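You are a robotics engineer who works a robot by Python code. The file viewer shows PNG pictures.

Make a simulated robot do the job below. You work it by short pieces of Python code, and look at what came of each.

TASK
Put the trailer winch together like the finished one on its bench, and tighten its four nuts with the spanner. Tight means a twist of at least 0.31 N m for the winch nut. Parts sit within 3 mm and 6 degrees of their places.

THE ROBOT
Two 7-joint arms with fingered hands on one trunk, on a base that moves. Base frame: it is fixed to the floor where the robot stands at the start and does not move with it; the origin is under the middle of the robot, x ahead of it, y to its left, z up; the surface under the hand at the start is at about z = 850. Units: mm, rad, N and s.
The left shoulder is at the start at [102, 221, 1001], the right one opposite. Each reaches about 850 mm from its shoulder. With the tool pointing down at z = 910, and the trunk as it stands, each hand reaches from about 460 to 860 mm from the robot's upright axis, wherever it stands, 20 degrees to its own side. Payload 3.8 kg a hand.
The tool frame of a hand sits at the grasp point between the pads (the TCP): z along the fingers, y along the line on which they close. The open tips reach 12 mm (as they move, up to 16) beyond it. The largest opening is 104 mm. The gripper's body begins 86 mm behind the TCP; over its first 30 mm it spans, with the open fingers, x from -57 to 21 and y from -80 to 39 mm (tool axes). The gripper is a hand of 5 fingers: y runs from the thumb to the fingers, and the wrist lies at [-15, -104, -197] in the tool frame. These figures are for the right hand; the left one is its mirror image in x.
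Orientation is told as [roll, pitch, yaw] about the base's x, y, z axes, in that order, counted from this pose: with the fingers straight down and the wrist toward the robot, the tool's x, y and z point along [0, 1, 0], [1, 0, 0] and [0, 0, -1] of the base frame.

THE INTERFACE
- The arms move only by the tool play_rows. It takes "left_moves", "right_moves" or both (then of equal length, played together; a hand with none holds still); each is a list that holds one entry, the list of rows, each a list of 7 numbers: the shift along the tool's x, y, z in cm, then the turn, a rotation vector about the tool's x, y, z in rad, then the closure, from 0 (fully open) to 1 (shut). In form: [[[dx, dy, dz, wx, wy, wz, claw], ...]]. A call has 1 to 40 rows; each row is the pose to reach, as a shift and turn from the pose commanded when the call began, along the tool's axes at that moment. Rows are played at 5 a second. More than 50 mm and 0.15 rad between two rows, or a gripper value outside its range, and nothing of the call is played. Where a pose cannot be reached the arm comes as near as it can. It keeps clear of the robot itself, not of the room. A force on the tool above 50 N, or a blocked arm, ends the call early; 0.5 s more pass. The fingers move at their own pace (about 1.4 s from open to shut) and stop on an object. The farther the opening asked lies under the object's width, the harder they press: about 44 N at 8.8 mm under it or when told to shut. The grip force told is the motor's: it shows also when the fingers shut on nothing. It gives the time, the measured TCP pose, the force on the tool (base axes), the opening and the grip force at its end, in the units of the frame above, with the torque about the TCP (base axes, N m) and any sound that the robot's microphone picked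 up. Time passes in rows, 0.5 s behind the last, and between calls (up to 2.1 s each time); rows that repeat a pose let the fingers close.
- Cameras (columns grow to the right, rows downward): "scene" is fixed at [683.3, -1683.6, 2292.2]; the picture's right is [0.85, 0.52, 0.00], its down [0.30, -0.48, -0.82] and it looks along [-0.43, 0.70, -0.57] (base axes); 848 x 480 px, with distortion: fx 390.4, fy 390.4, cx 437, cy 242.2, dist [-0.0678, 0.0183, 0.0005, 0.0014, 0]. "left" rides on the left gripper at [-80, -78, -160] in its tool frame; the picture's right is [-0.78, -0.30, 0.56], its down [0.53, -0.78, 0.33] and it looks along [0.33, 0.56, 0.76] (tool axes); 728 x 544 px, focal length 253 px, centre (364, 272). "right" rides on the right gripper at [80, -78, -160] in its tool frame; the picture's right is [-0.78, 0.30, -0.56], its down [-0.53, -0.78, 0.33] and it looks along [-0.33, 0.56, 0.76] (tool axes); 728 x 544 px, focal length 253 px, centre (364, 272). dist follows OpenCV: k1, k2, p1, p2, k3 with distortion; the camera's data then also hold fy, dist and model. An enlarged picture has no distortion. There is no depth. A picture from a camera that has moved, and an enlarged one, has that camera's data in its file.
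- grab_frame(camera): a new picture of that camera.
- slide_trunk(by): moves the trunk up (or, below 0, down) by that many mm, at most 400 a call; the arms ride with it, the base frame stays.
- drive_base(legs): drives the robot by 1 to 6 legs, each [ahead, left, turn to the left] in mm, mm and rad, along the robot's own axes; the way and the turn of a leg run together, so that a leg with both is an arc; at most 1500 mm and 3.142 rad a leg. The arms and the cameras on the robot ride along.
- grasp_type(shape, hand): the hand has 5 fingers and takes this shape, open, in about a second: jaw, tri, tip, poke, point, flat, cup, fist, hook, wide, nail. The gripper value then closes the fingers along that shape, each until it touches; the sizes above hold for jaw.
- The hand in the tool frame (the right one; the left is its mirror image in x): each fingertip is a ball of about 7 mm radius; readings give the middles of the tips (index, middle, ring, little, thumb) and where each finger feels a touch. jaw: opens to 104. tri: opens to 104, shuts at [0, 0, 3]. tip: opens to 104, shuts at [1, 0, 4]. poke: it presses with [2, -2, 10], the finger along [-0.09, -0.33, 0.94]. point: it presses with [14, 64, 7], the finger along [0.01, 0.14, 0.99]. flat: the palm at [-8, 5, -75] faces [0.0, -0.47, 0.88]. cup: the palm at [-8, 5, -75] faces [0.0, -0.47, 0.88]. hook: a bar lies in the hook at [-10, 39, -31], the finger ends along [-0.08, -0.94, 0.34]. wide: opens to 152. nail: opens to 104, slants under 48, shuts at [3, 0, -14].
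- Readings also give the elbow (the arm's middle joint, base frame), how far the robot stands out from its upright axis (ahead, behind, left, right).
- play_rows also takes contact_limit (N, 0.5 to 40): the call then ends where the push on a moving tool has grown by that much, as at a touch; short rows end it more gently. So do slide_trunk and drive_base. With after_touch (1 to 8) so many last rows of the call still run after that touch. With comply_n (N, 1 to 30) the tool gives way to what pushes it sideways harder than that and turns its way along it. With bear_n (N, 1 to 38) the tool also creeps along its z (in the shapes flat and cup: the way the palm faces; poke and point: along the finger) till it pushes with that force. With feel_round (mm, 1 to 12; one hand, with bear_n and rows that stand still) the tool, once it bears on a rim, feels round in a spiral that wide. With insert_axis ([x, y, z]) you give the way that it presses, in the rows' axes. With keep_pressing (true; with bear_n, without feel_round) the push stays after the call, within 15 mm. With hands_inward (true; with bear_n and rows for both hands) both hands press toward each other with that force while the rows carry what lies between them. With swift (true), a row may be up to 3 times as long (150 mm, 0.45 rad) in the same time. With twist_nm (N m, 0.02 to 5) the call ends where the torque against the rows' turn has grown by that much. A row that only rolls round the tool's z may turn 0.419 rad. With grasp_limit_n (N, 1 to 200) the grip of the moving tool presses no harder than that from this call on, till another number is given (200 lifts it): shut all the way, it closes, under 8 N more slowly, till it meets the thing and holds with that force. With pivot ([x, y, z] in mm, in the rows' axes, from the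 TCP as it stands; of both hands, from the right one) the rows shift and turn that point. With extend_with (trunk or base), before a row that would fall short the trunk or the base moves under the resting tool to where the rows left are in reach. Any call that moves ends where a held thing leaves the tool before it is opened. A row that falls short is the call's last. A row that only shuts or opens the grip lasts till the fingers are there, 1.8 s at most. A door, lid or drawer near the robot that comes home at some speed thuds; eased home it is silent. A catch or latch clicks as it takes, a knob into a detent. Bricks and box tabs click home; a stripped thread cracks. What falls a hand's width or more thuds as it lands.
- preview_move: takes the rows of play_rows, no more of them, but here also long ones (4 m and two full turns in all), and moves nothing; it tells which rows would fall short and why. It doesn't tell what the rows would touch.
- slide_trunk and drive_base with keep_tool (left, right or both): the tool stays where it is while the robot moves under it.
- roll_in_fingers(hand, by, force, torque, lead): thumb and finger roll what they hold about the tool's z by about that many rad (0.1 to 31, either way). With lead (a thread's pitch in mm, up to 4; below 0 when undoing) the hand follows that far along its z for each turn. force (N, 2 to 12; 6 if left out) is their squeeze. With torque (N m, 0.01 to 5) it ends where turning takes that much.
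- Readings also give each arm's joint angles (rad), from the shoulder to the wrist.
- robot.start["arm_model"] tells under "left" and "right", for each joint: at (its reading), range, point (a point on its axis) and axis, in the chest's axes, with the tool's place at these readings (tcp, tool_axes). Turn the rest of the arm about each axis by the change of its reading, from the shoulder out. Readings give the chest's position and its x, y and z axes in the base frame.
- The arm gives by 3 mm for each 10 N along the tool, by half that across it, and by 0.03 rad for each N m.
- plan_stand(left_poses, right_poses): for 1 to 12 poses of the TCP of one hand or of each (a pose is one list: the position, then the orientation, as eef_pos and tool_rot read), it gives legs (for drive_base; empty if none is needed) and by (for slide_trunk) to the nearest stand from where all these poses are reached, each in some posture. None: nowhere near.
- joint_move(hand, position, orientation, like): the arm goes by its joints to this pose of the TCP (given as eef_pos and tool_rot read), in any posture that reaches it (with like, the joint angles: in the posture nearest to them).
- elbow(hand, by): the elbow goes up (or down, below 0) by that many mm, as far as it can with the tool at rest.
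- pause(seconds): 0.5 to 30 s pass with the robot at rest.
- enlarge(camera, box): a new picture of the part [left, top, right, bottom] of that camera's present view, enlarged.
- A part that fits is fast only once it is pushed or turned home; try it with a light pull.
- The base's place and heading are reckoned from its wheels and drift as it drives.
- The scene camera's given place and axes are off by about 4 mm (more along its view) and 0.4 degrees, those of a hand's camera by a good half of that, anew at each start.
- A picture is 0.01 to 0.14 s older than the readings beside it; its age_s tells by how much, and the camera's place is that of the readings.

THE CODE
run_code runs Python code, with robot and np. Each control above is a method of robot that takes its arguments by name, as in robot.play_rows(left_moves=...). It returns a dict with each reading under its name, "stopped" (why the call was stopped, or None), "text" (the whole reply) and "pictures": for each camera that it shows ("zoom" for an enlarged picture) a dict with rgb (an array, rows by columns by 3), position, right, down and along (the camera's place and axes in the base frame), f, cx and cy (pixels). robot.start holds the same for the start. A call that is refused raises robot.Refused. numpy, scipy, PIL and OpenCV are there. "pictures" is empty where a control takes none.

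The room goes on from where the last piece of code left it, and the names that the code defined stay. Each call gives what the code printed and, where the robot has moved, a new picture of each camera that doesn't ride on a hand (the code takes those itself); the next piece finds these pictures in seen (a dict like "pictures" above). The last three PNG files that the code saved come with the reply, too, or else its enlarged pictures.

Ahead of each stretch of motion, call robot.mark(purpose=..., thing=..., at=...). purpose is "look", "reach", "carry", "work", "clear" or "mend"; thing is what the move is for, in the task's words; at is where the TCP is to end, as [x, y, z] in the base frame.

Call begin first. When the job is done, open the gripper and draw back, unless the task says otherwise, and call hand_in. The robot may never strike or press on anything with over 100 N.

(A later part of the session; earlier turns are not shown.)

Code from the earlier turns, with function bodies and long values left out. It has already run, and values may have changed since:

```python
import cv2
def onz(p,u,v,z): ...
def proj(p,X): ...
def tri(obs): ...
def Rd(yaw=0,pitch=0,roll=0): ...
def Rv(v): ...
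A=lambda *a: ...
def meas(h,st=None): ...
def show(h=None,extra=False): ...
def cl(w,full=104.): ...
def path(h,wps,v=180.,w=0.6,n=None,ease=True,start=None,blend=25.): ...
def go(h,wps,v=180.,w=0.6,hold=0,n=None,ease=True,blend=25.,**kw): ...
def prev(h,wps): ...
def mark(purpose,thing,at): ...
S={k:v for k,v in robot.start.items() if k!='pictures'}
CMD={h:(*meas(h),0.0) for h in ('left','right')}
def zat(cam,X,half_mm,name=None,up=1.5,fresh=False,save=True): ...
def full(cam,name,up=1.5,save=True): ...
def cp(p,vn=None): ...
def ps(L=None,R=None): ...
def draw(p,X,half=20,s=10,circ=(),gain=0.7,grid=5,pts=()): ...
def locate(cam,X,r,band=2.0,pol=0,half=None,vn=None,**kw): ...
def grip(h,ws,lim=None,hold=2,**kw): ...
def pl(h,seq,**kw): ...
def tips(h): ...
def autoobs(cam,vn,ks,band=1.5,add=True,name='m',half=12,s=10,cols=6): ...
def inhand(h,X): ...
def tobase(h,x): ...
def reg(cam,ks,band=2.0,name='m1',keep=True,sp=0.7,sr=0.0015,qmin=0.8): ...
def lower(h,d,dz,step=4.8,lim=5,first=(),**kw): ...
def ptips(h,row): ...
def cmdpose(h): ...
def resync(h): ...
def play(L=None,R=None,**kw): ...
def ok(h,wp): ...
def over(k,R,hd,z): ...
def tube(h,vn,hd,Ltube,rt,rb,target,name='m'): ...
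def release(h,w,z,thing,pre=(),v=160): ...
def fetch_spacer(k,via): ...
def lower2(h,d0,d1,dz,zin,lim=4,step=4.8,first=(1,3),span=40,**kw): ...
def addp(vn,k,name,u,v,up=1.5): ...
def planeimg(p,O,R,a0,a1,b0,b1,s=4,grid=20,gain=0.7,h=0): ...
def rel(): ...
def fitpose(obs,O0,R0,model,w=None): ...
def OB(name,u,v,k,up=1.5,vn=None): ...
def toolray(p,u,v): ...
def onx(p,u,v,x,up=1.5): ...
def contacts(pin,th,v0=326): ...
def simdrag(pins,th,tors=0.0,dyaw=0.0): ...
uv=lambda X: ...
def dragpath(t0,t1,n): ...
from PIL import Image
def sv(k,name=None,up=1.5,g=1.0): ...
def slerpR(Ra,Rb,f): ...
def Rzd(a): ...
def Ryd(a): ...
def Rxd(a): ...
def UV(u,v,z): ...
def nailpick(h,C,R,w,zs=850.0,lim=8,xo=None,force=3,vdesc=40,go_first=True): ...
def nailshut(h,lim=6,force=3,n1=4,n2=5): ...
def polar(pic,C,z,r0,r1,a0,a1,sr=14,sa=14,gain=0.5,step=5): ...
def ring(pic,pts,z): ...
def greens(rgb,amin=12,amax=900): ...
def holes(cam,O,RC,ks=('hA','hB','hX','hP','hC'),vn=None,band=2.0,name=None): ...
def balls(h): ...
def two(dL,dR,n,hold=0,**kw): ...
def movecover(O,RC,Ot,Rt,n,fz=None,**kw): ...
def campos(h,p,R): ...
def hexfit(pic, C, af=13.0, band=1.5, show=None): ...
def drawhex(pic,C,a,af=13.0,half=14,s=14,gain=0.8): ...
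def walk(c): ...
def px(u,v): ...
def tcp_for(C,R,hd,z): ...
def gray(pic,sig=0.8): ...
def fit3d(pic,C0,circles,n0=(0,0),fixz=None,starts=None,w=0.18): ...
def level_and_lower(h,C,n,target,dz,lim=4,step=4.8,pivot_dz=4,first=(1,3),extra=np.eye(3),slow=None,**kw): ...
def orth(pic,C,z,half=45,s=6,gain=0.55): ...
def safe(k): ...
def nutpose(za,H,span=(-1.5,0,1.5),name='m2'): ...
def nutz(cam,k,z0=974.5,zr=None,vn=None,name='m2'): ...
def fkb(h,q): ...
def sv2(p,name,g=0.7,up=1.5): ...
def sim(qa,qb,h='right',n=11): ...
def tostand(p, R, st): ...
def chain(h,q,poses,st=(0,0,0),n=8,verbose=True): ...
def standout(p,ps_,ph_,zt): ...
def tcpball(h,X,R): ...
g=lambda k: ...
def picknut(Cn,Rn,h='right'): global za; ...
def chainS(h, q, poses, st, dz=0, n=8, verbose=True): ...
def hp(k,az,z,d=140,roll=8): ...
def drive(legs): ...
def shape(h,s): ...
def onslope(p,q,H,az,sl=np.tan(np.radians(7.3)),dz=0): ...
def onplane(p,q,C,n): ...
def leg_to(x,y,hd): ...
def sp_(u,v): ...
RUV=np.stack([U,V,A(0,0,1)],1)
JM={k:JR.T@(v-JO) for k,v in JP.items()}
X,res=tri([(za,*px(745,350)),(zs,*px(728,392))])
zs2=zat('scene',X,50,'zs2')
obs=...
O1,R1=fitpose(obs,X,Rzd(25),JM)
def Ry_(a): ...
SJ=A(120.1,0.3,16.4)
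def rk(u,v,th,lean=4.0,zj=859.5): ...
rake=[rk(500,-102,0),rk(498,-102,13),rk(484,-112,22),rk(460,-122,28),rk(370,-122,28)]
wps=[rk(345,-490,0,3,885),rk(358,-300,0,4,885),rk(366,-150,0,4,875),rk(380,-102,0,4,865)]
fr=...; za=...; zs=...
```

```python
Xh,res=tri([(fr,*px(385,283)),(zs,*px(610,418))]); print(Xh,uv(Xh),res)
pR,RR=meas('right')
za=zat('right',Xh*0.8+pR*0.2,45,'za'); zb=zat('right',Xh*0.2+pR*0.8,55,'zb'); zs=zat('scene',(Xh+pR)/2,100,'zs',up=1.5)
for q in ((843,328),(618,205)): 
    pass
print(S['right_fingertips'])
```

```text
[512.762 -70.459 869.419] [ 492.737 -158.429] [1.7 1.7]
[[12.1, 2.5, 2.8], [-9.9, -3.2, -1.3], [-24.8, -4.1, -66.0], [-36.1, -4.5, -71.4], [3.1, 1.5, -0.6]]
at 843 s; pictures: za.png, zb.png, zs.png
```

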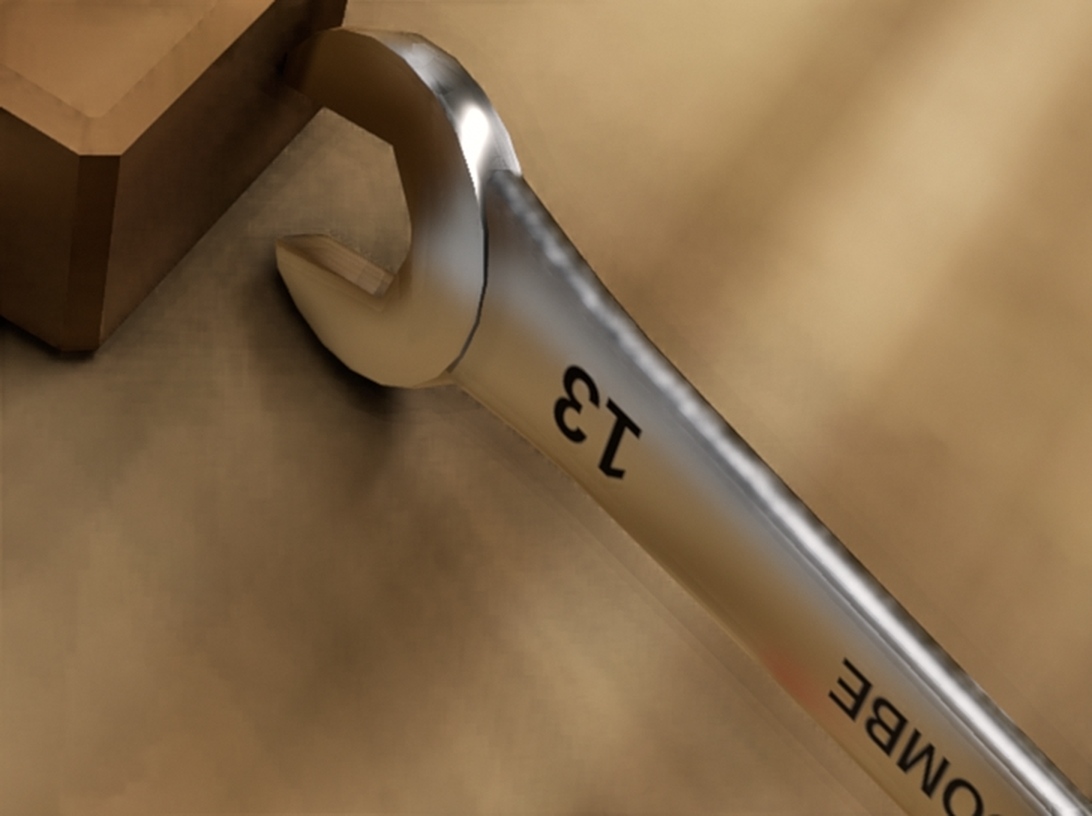

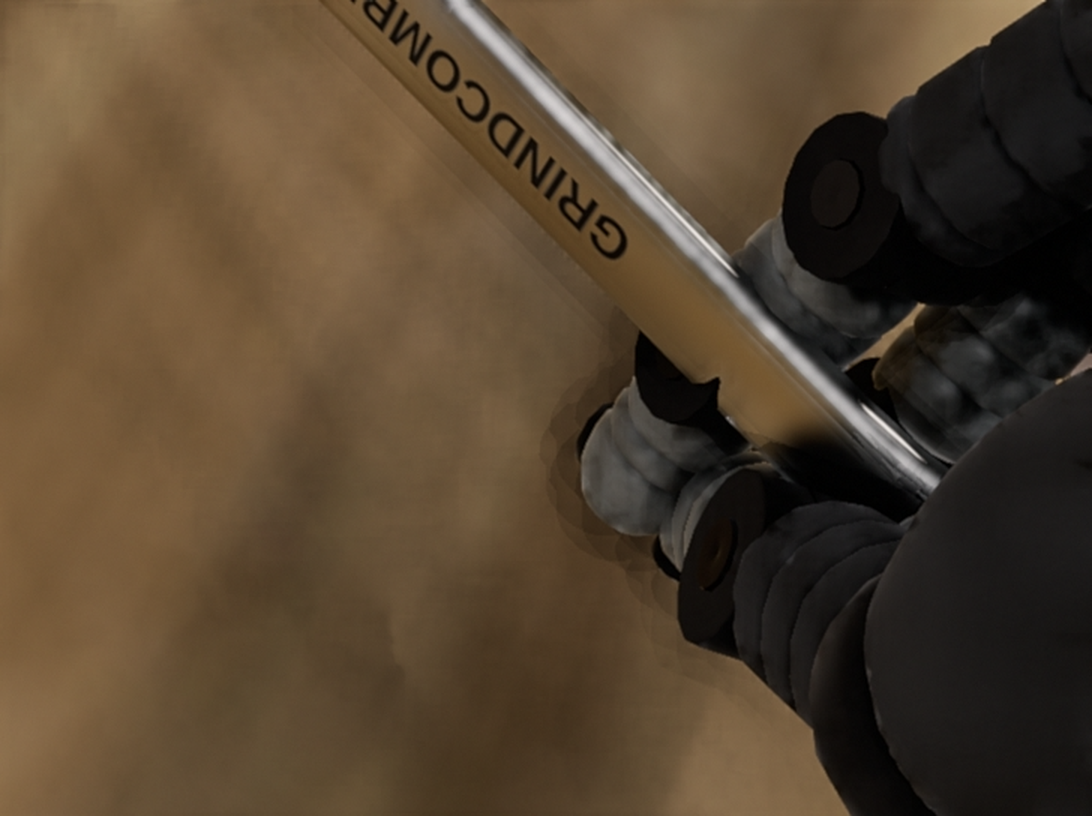

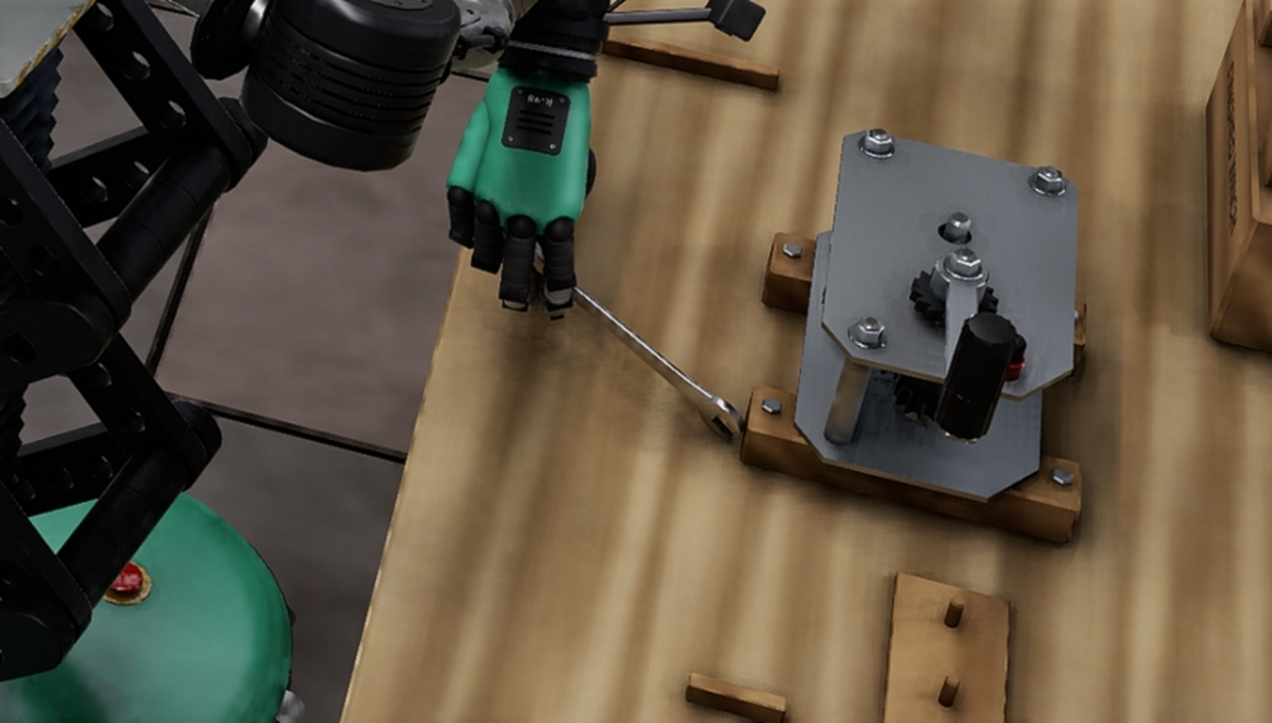

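```python
obs=[(za,*px(277,245),'tL'),(za,*px(378,308),'cL'),(za,*px(392,147),'cR'),(za,*px(452,372),'sL')]
zs=zat('scene',Xh,60,'zs')
for nm,(a,b),z in (('R runner bottom corner',(333,306),852.5),('R runner top corner',(337,277),882),('R runner top far',(380,233),882),('L runner top corner',(128,487),882),('L runner bot',(150,500),852.5),('plate edge',(100,392),886),('edge1',(583,550),852.5),('edge2',(524,810),852.5),('edge3',(640,310),852.5)):
    print(nm,uv(onz(fr,*px(a,b),z)).round(1))
im=planeimg(fr,A(0,0,882),RUV,470,570,-200,20,s=4,grid=10); 
Image.fromarray(np.asarray(im)).save('pl.png') if not hasattr(im,'save') else im.save('pl.png')
print(uv(Xh))
```

```text
R runner bottom corner [ 506.6 -141.1]
R runner top corner [ 504.  -136.8]
R runner top far [ 504.2 -173.4]
L runner top corner [504.3 -33.2]
L runner bot [507.  -33.5]
plate edge [525.9 -53.1]
edge1 [329.1 -85.9]
edge2 [328.4  21.2]
edge3 [ 328.1 -297.5]
[ 492.737 -158.429]
at 843 s; pictures: zs.png, pl.png
```

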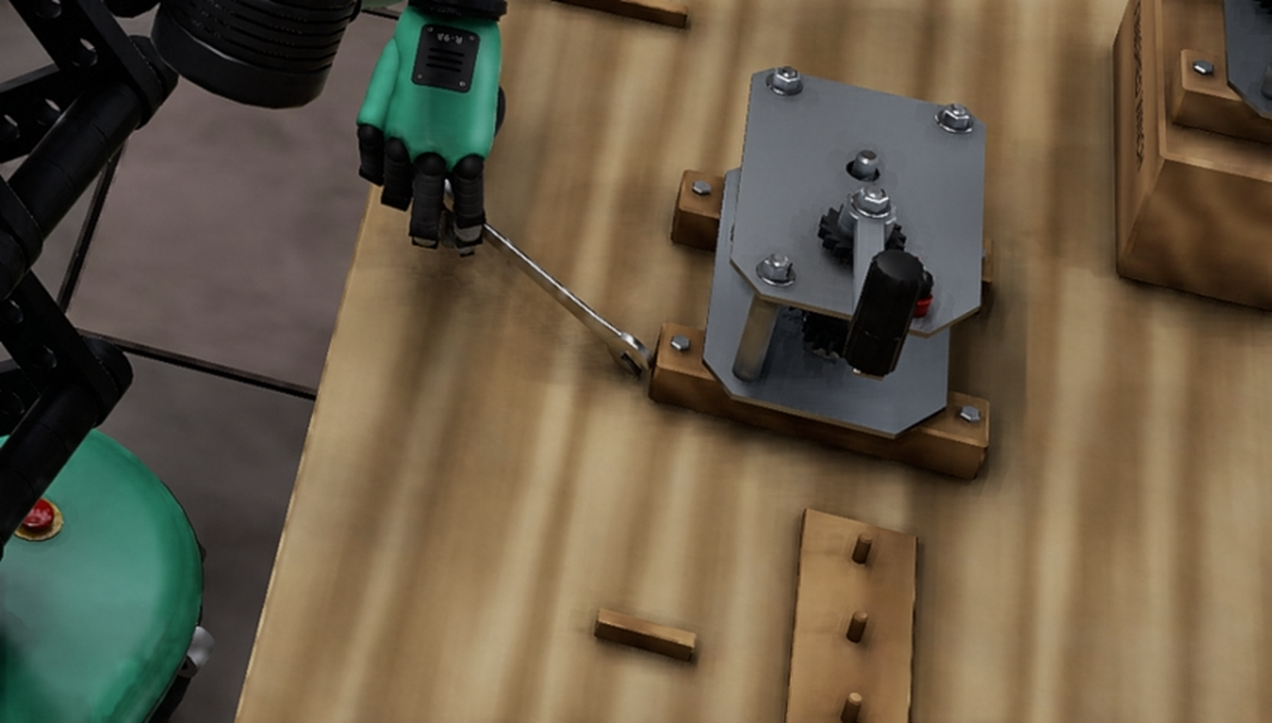

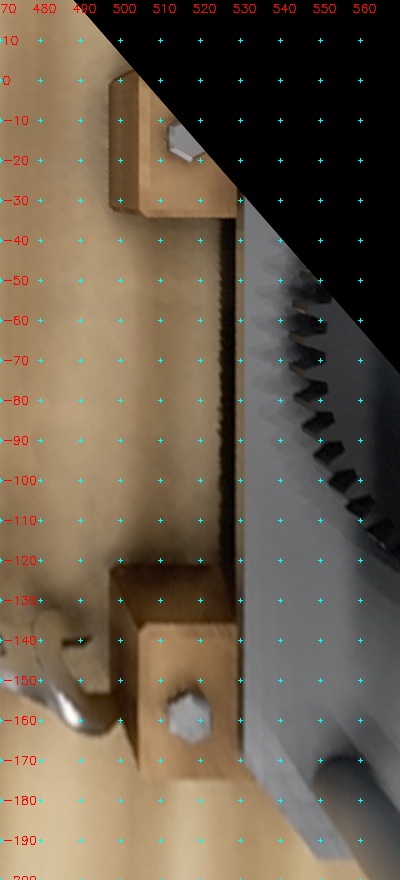

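```python
R0=Rd(-80)
wps=[(UV(358,-110,871),Rd(-80)@Ry_(3),1.0),(UV(325,-150,869),Rd(-80)@Ry_(1),1.0),(UV(298,-178,866),R0,1.0)]
print(prev('right',wps+[(UV(298,-178,845),R0,1.0)]))
if ok('right',wps):
    mark('mend','spanner',wps[-1][0])
    go('right',wps,v=60); show('right')
    fr=full('right','fr'); pR,RR=meas('right'); zs=zat('scene',pR+UV(60,0,0),130,'zs'); print(S['right_fingertips'])
```

```text
every row is in reach
right fingertips at the last pose, as now bent (base frame): [[336.0, -124.0, 843.0], [314.0, -122.0, 847.0], [299.0, -124.0, 912.0], [287.0, -125.0, 917.0], [327.0, -124.0, 847.0]]
right pos [324.8, -124.4, 866.0] rpy [  0.1  -0.1 -79.8] F [-0.9, -0.1, -1.4] T [-0.03, -0.02, 0.02] w 0.1 gf 9.0 q [1.702, 0.616, -1.972, 2.25, 1.244, -1.901, 3.005]
   | right_touch: [-, [-10.4, 18.0, -23.6], -, -, [4.7, -4.3, -27.0]]
   | right joints allow a turn about the tool's z of: [0.0, -0.698]
[[9.7, 2.9, 4.0], [-10.4, -1.3, -2.1], [-24.8, -4.1, -66.0], [-36.1, -4.5, -71.4], [0.5, 3.4, -0.6]]
at 846 s; pictures: scene, fr.png, zs.png
```

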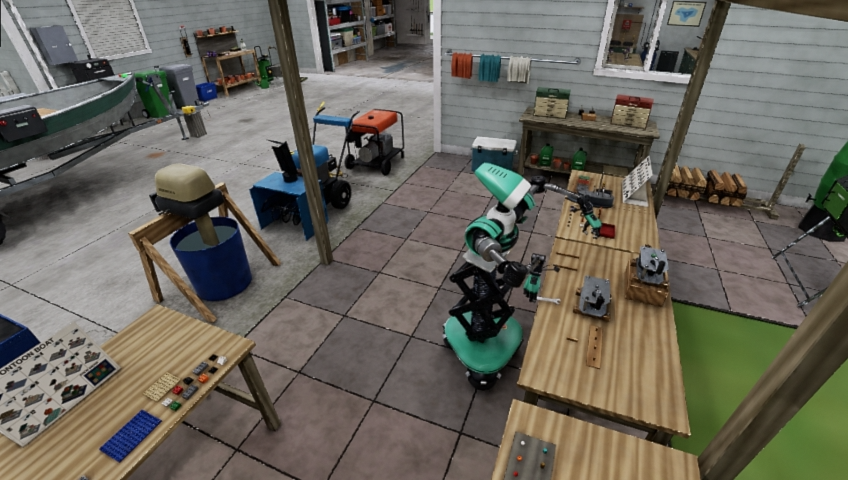

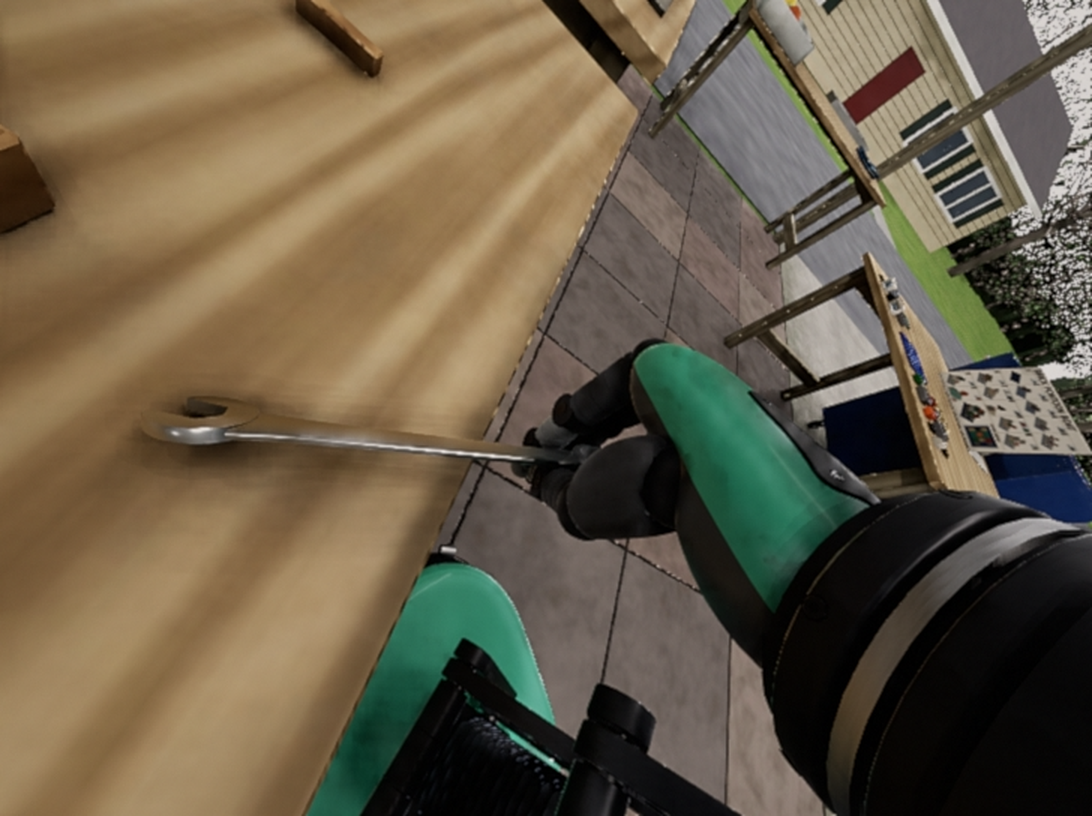

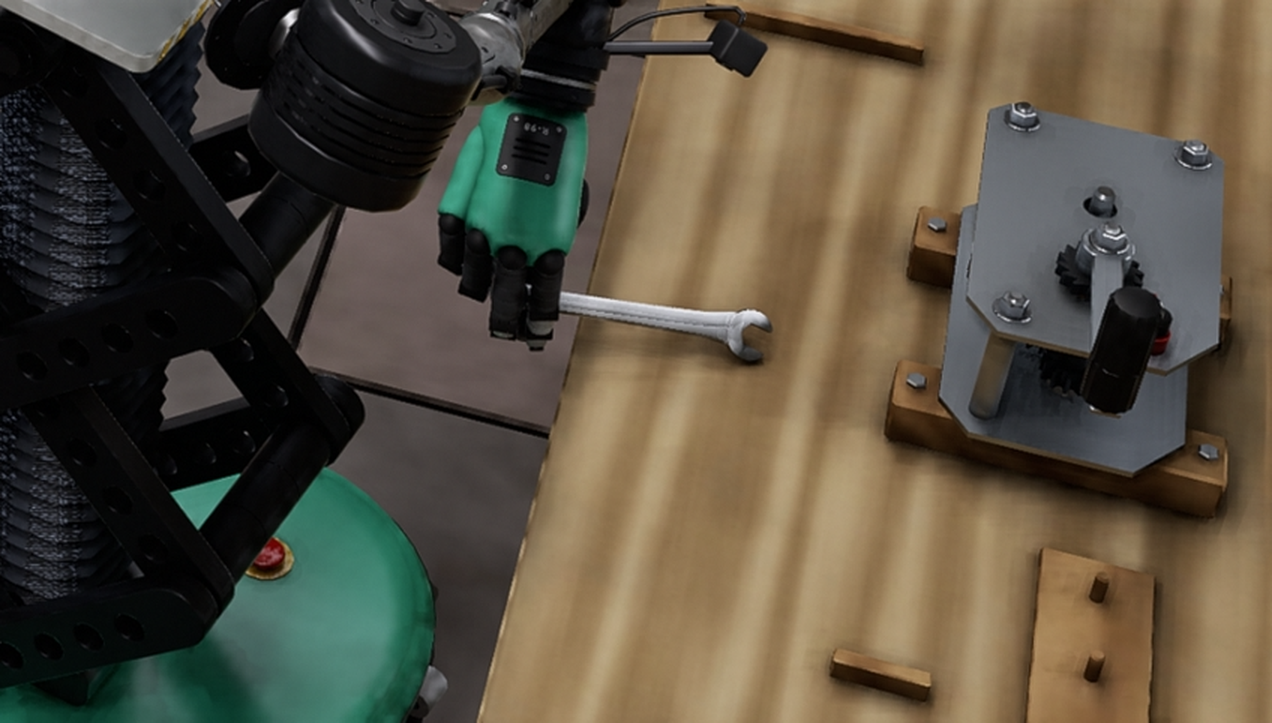

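```python
Xh,res=tri([(fr,*px(200,420)),(zs,*px(752,337))]); print(Xh,uv(Xh),res)
za=zat('right',Xh,35,'za'); zb=zat('right',pR+A(0,0,22),40,'zb'); zs=zat('scene',(Xh+pR)/2,60,'zs_',save=False)
im=cp(zs) if False else None
rgb=np.asarray(zs['rgb']); c=proj(zs,(Xh+pR)/2); x0,y0=int(c[0])-150,int(c[1])-90
Image.fromarray(cv2.resize((255*(rgb[y0:y0+180,x0:x0+300]/255.)**.7).astype(np.uint8),None,fx=4,fy=4,interpolation=cv2.INTER_CUBIC)).save('zc.png'); print(x0,y0)
```

```text
[440.777 -55.41  867.128] [ 424.459 -131.108] [1.23 1.23]
268 152
at 846 s; pictures: za.png, zb.png, zc.png
```

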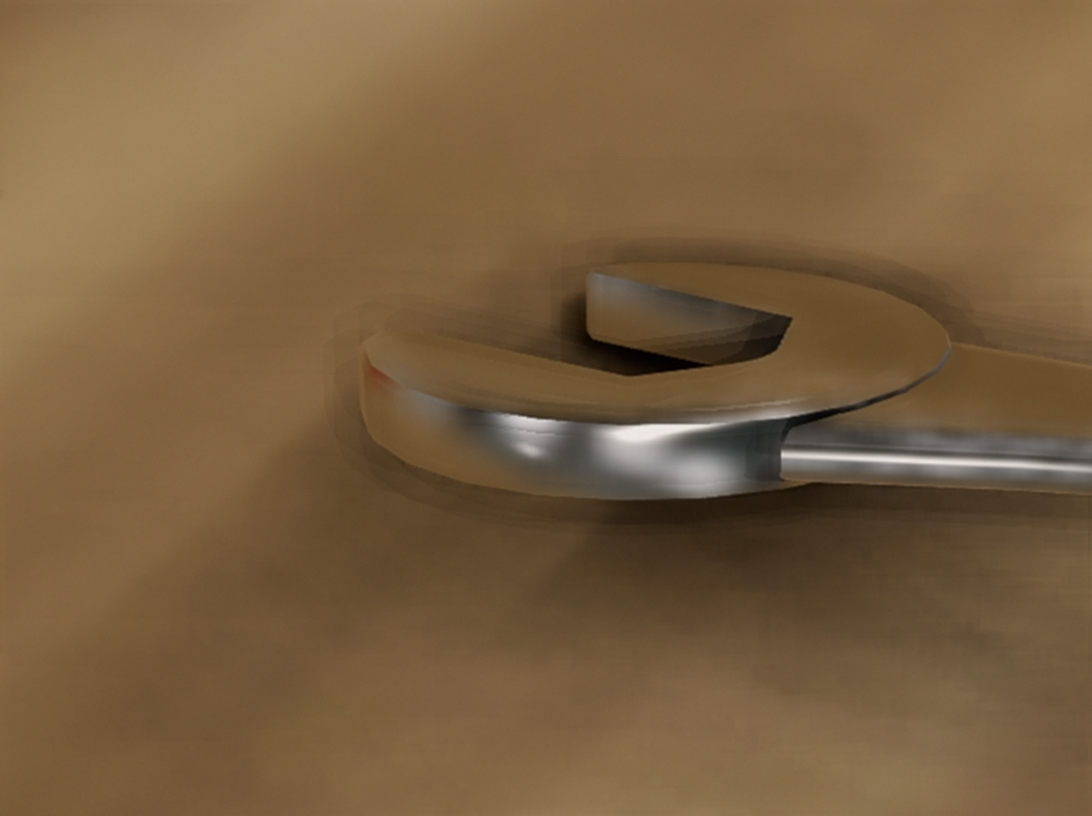

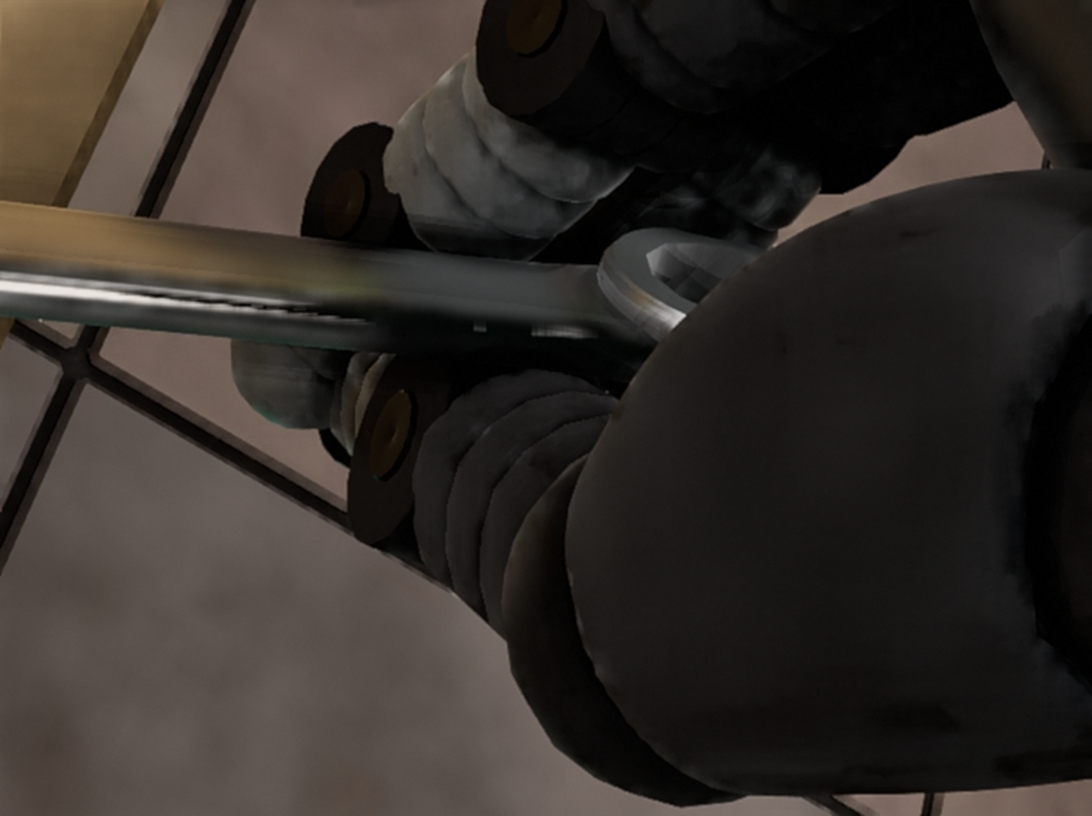

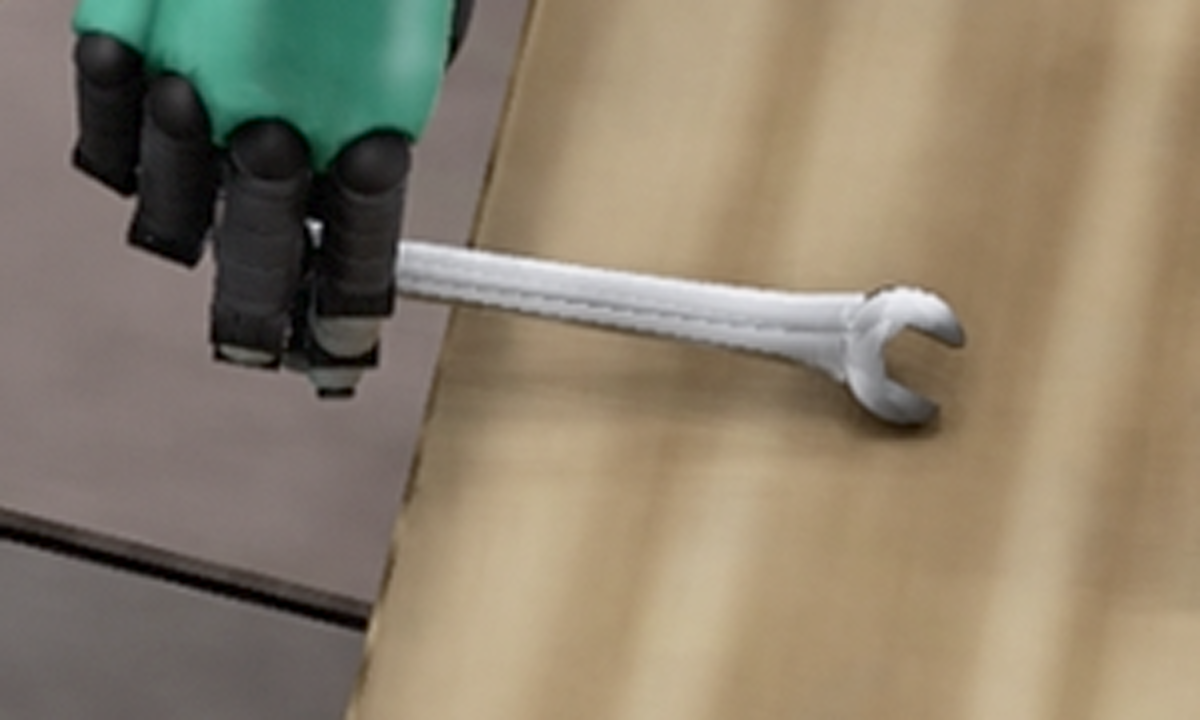

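```python
JB={k:A(v[0],v[1],-5.5) for k,v in JM.items()}
zc=lambda a,b:((a+.5)/4-.5+x0,(b+.5)/4-.5+y0)
obs=[(za,*px(592,272),'tL'),(za,*px(792,318),'cL'),(za,*px(632,376),'cR'),(za,*px(386,334),'tR'),
     (zs,*zc(938,405),'tL'),(zs,*zc(960,346),'tR'),(zs,*zc(910,324),'cR'),(zs,*zc(886,384),'cL')]
Rg=Rzd(32)@Rv(A(np.radians(-125),0,0))
O1,R1=fitpose(obs,Xh,Rg,JB)
print(uv(O1),O1[2],R1.round(2)); sh=R1@A(np.cos(np.radians(-15)),np.sin(np.radians(-15)),0); print('shank dir az',np.degrees(np.arctan2(sh[1],sh[0])),np.degrees(np.arcsin(sh[2])),'text normal elev',np.degrees(np.arcsin(R1[2,2])))
ringc=O1-151.5*sh+R1@A(0,0,-2.75); print('ring',uv(ringc),ringc[2],inhand('right',ringc-A(0,0,2.5)))
def rollpose(phi,C,pv=A(-8,7,-25),yaw=-80):
    R=Rv(UV(1,0,0)*np.radians(phi))@Rd(yaw); return (C-R@pv,R,1.0)
C0=tobase('right',(-8,7,-25)); print(uv(C0),C0[2])
for phi in (40,55,70):
    wps=[rollpose(phi*k/3,C0-A(0,0,(C0[2]-866)*k/3)) for k in (1,2,3)]
    print(phi,wps[-1][0].round(0),prev('right',wps).split('\n')[0])
```

```text
fit res [0.45 0.29 0.28 0.32 0.4  0.45 0.84 0.62]
[ 422.209 -129.899] 866.3639014974908 [[ 0.85 -0.   -0.53]
 [ 0.34 -0.76  0.56]
 [-0.4  -0.65 -0.64]]
shank dir az 32.62626699321337 -12.481843678818656 text normal elev -40.136159848887374
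ring [ 286.832 -188.562] 900.8802980737729 [-11.431   9.678 -32.372]
[ 290.261 -185.887] 891.0059375080427
40 [ 322. -110.  851.] every row is in reach
55 [ 322. -107.  857.] every row is in reach
70 [ 322. -106.  864.] every row is in reach
at 846 s; pictures: scene
```

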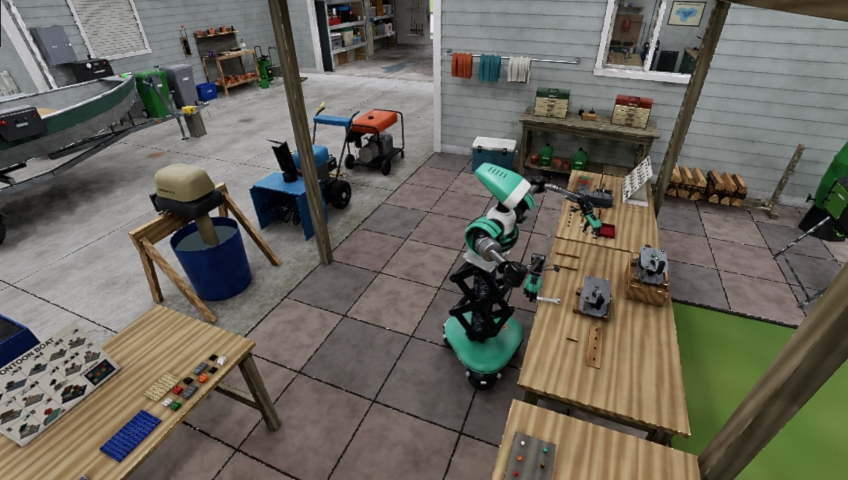

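```python
C1=UV(288,-178,866)
wps=[rollpose(66*k/4,C0+(C1-C0)*k/4) for k in (1,2,3,4)]
if ok('right',wps):
    mark('mend','spanner',wps[-1][0])
    go('right',wps,v=60,w=0.5,contact_limit=8); show('right')
    fr=full('right','fr'); pR,RR=meas('right'); zs=zat('scene',pR+UV(60,0,0),130,'zs'); print(S['right_fingertips'])
```

```text
right pos [317.0, -99.0, 863.0] rpy [ -0.6  66.  -80.6] F [0.6, -0.7, 0.3] T [0.03, 0.0, 0.0] w 0.1 gf 19.9 q [1.485, 1.326, -1.82, 2.201, 1.733, -0.965, 2.058]
   | right_touch: [-, -, -, -, [1.0, -0.2, -24.9]]
   | right joints allow a turn about the tool's z of: [1.92, -0.873]
[[9.2, -0.9, 3.1], [-9.7, -6.7, -2.6], [-24.8, -4.1, -66.0], [-36.1, -4.5, -71.4], [-0.1, 6.6, -0.7]]
at 850 s; pictures: scene, fr.png, zs.png
```

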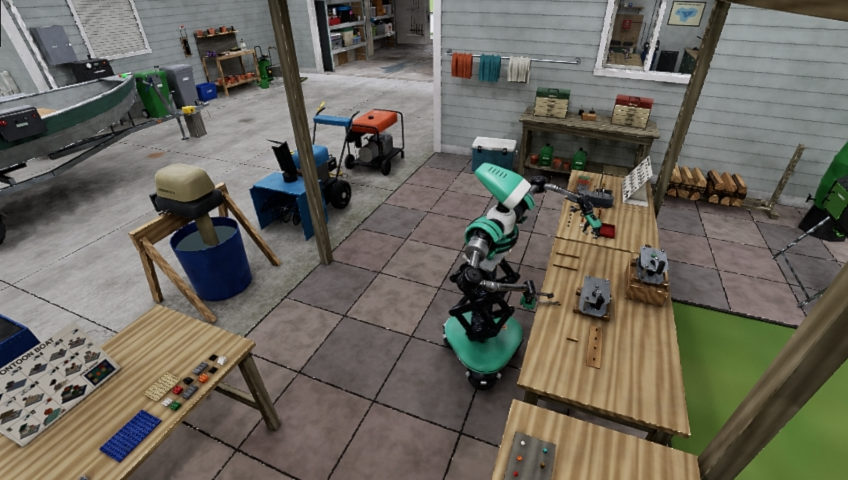

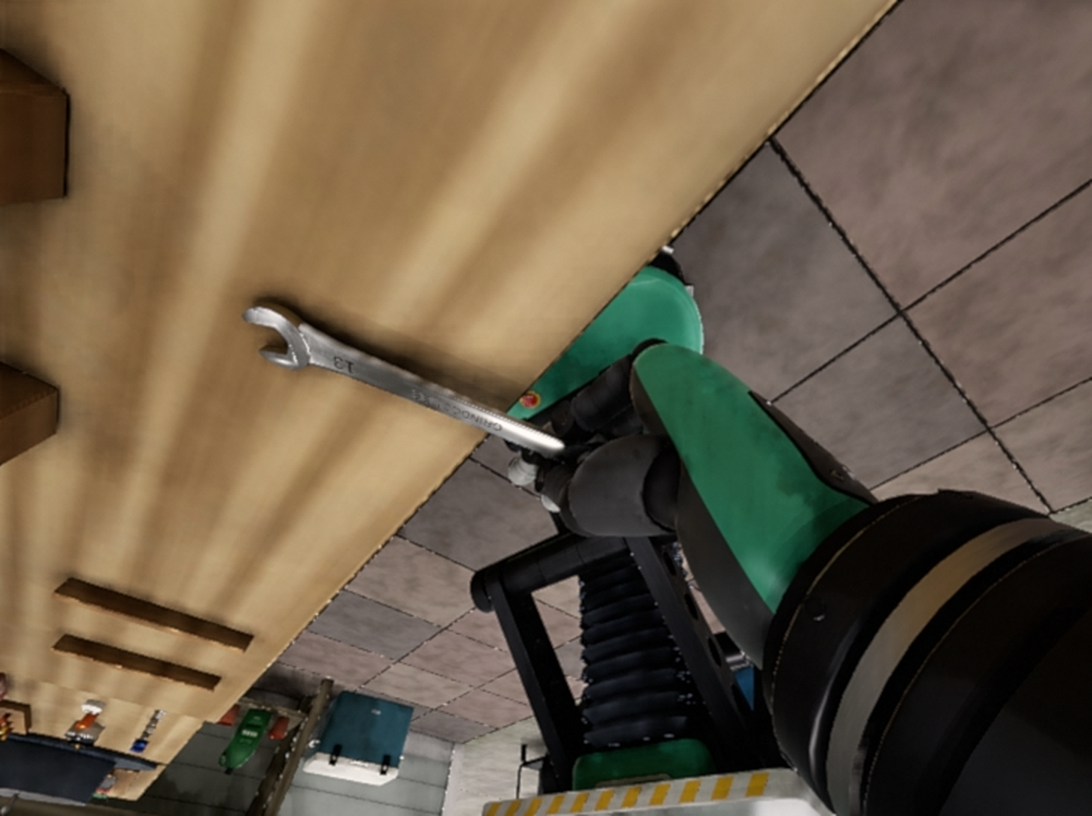

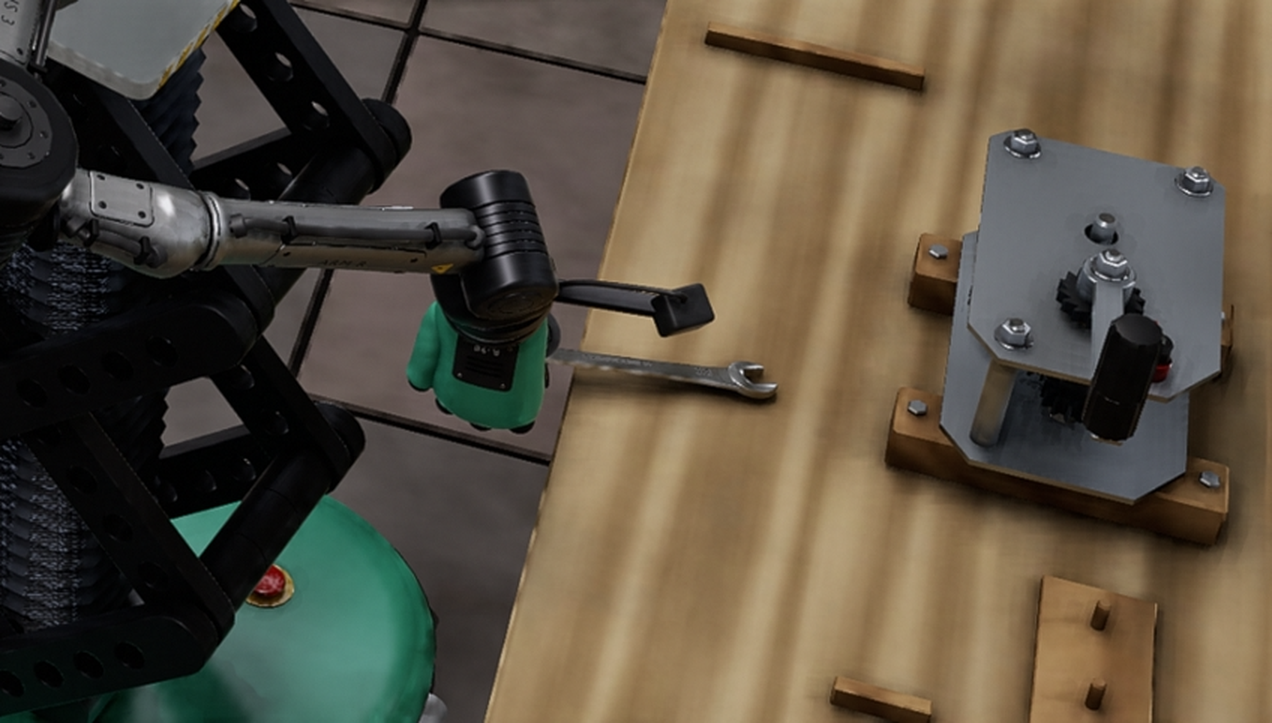

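```python
Xh,res=tri([(fr,*px(275,338)),(zs,*px(755,378))]); print(Xh,uv(Xh),res)
za=zat('right',Xh,35,'za'); zb=zat('right',UV(305,-172,865),45,'zb')
```

```text
[445.356 -62.403 861.23 ] [ 427.754 -138.791] [2.21 2.21]
at 850 s; pictures: za.png, zb.png
```

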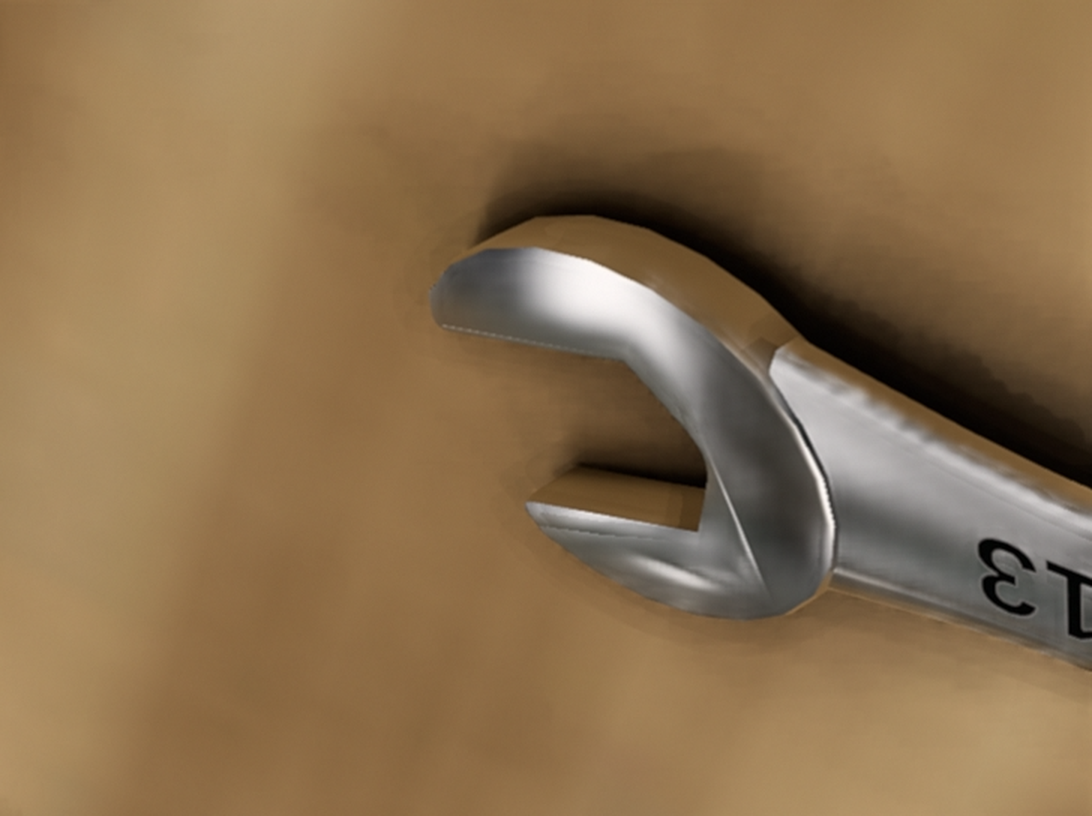

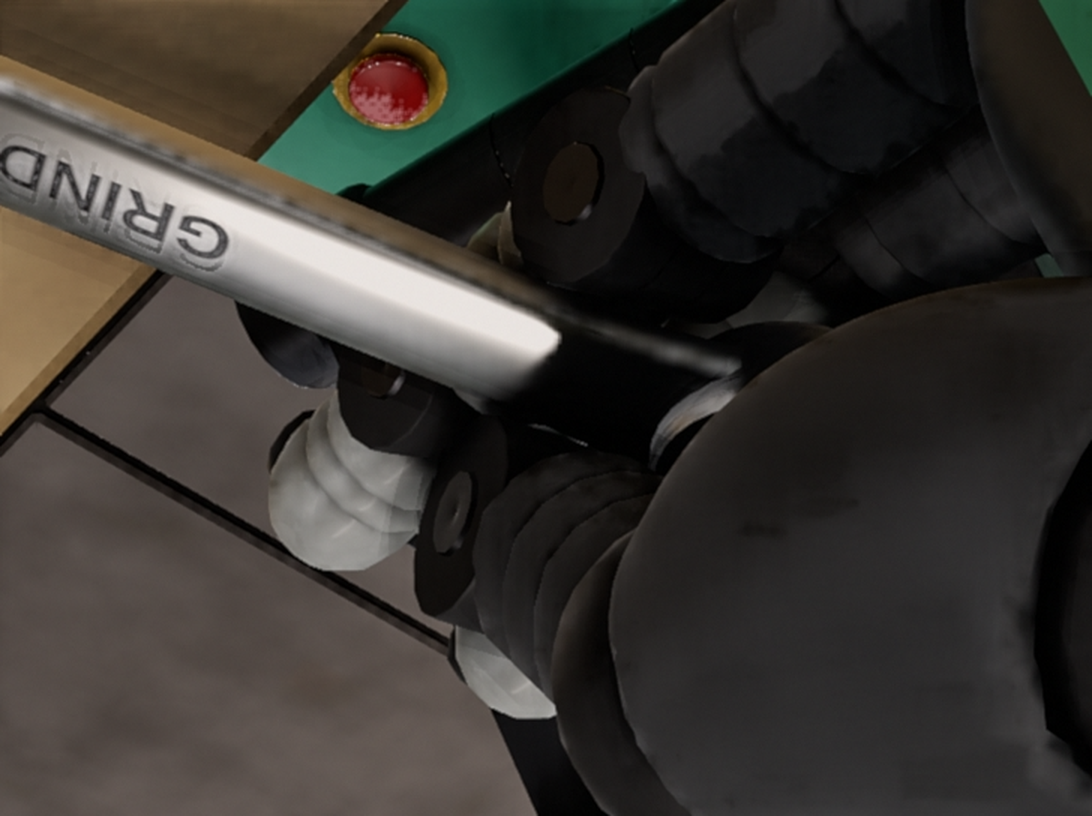

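```python
p0,R0,_=CMD['right']
Cs=UV(292,-176,858)
w1=rollpose(64,UV(288,-178,861)); w2=rollpose(58,UV(288,-178,859))
wps=[(w1[0],w1[1],cl(25)),(w2[0],w2[1],cl(55))]
for phi,pv in ((40,A(-9,5,-18)),(20,A(-10,3,-10)),(0,A(-12,2,-2))):
    w=rollpose(phi,Cs,pv); wps.append((w[0],w[1],cl(55)))
print([ (uv(w[0]).round(0),w[0][2].round()) for w in wps])
if ok('right',wps):
    mark('mend','spanner',wps[-1][0])
    seq=path('right',wps[:2],n=7)+path('right',wps[2:],v=80,w=0.6,start=wps[1])
    pl('right',seq); show('right')
    fr=full('right','fr'); pR,RR=meas('right'); zs=zat('scene',pR+UV(60,0,0),130,'zs'); za=zat('right',UV(428,-139,858),35,'za')
```

```text
[(array([ 296., -152.]), np.float64(856.0)), (array([ 296., -153.]), np.float64(852.0)), (array([ 301., -161.]), np.float64(847.0)), (array([ 302., -170.]), np.float64(850.0)), (array([ 304., -174.]), np.float64(856.0))]
right pos [329.7, -119.7, 856.6] rpy [ -0.1  -0.2 -80.1] F [-0.1, -0.5, 0.4] T [0.01, -0.02, -0.03] w 54.3 gf 0.0 q [1.667, 0.59, -1.974, 2.201, 1.22, -1.892, 2.997]
   | right joints allow a turn about the tool's z of: [0.0, -0.873]
at 854 s; pictures: scene, fr.png, zs.png, za.png
```

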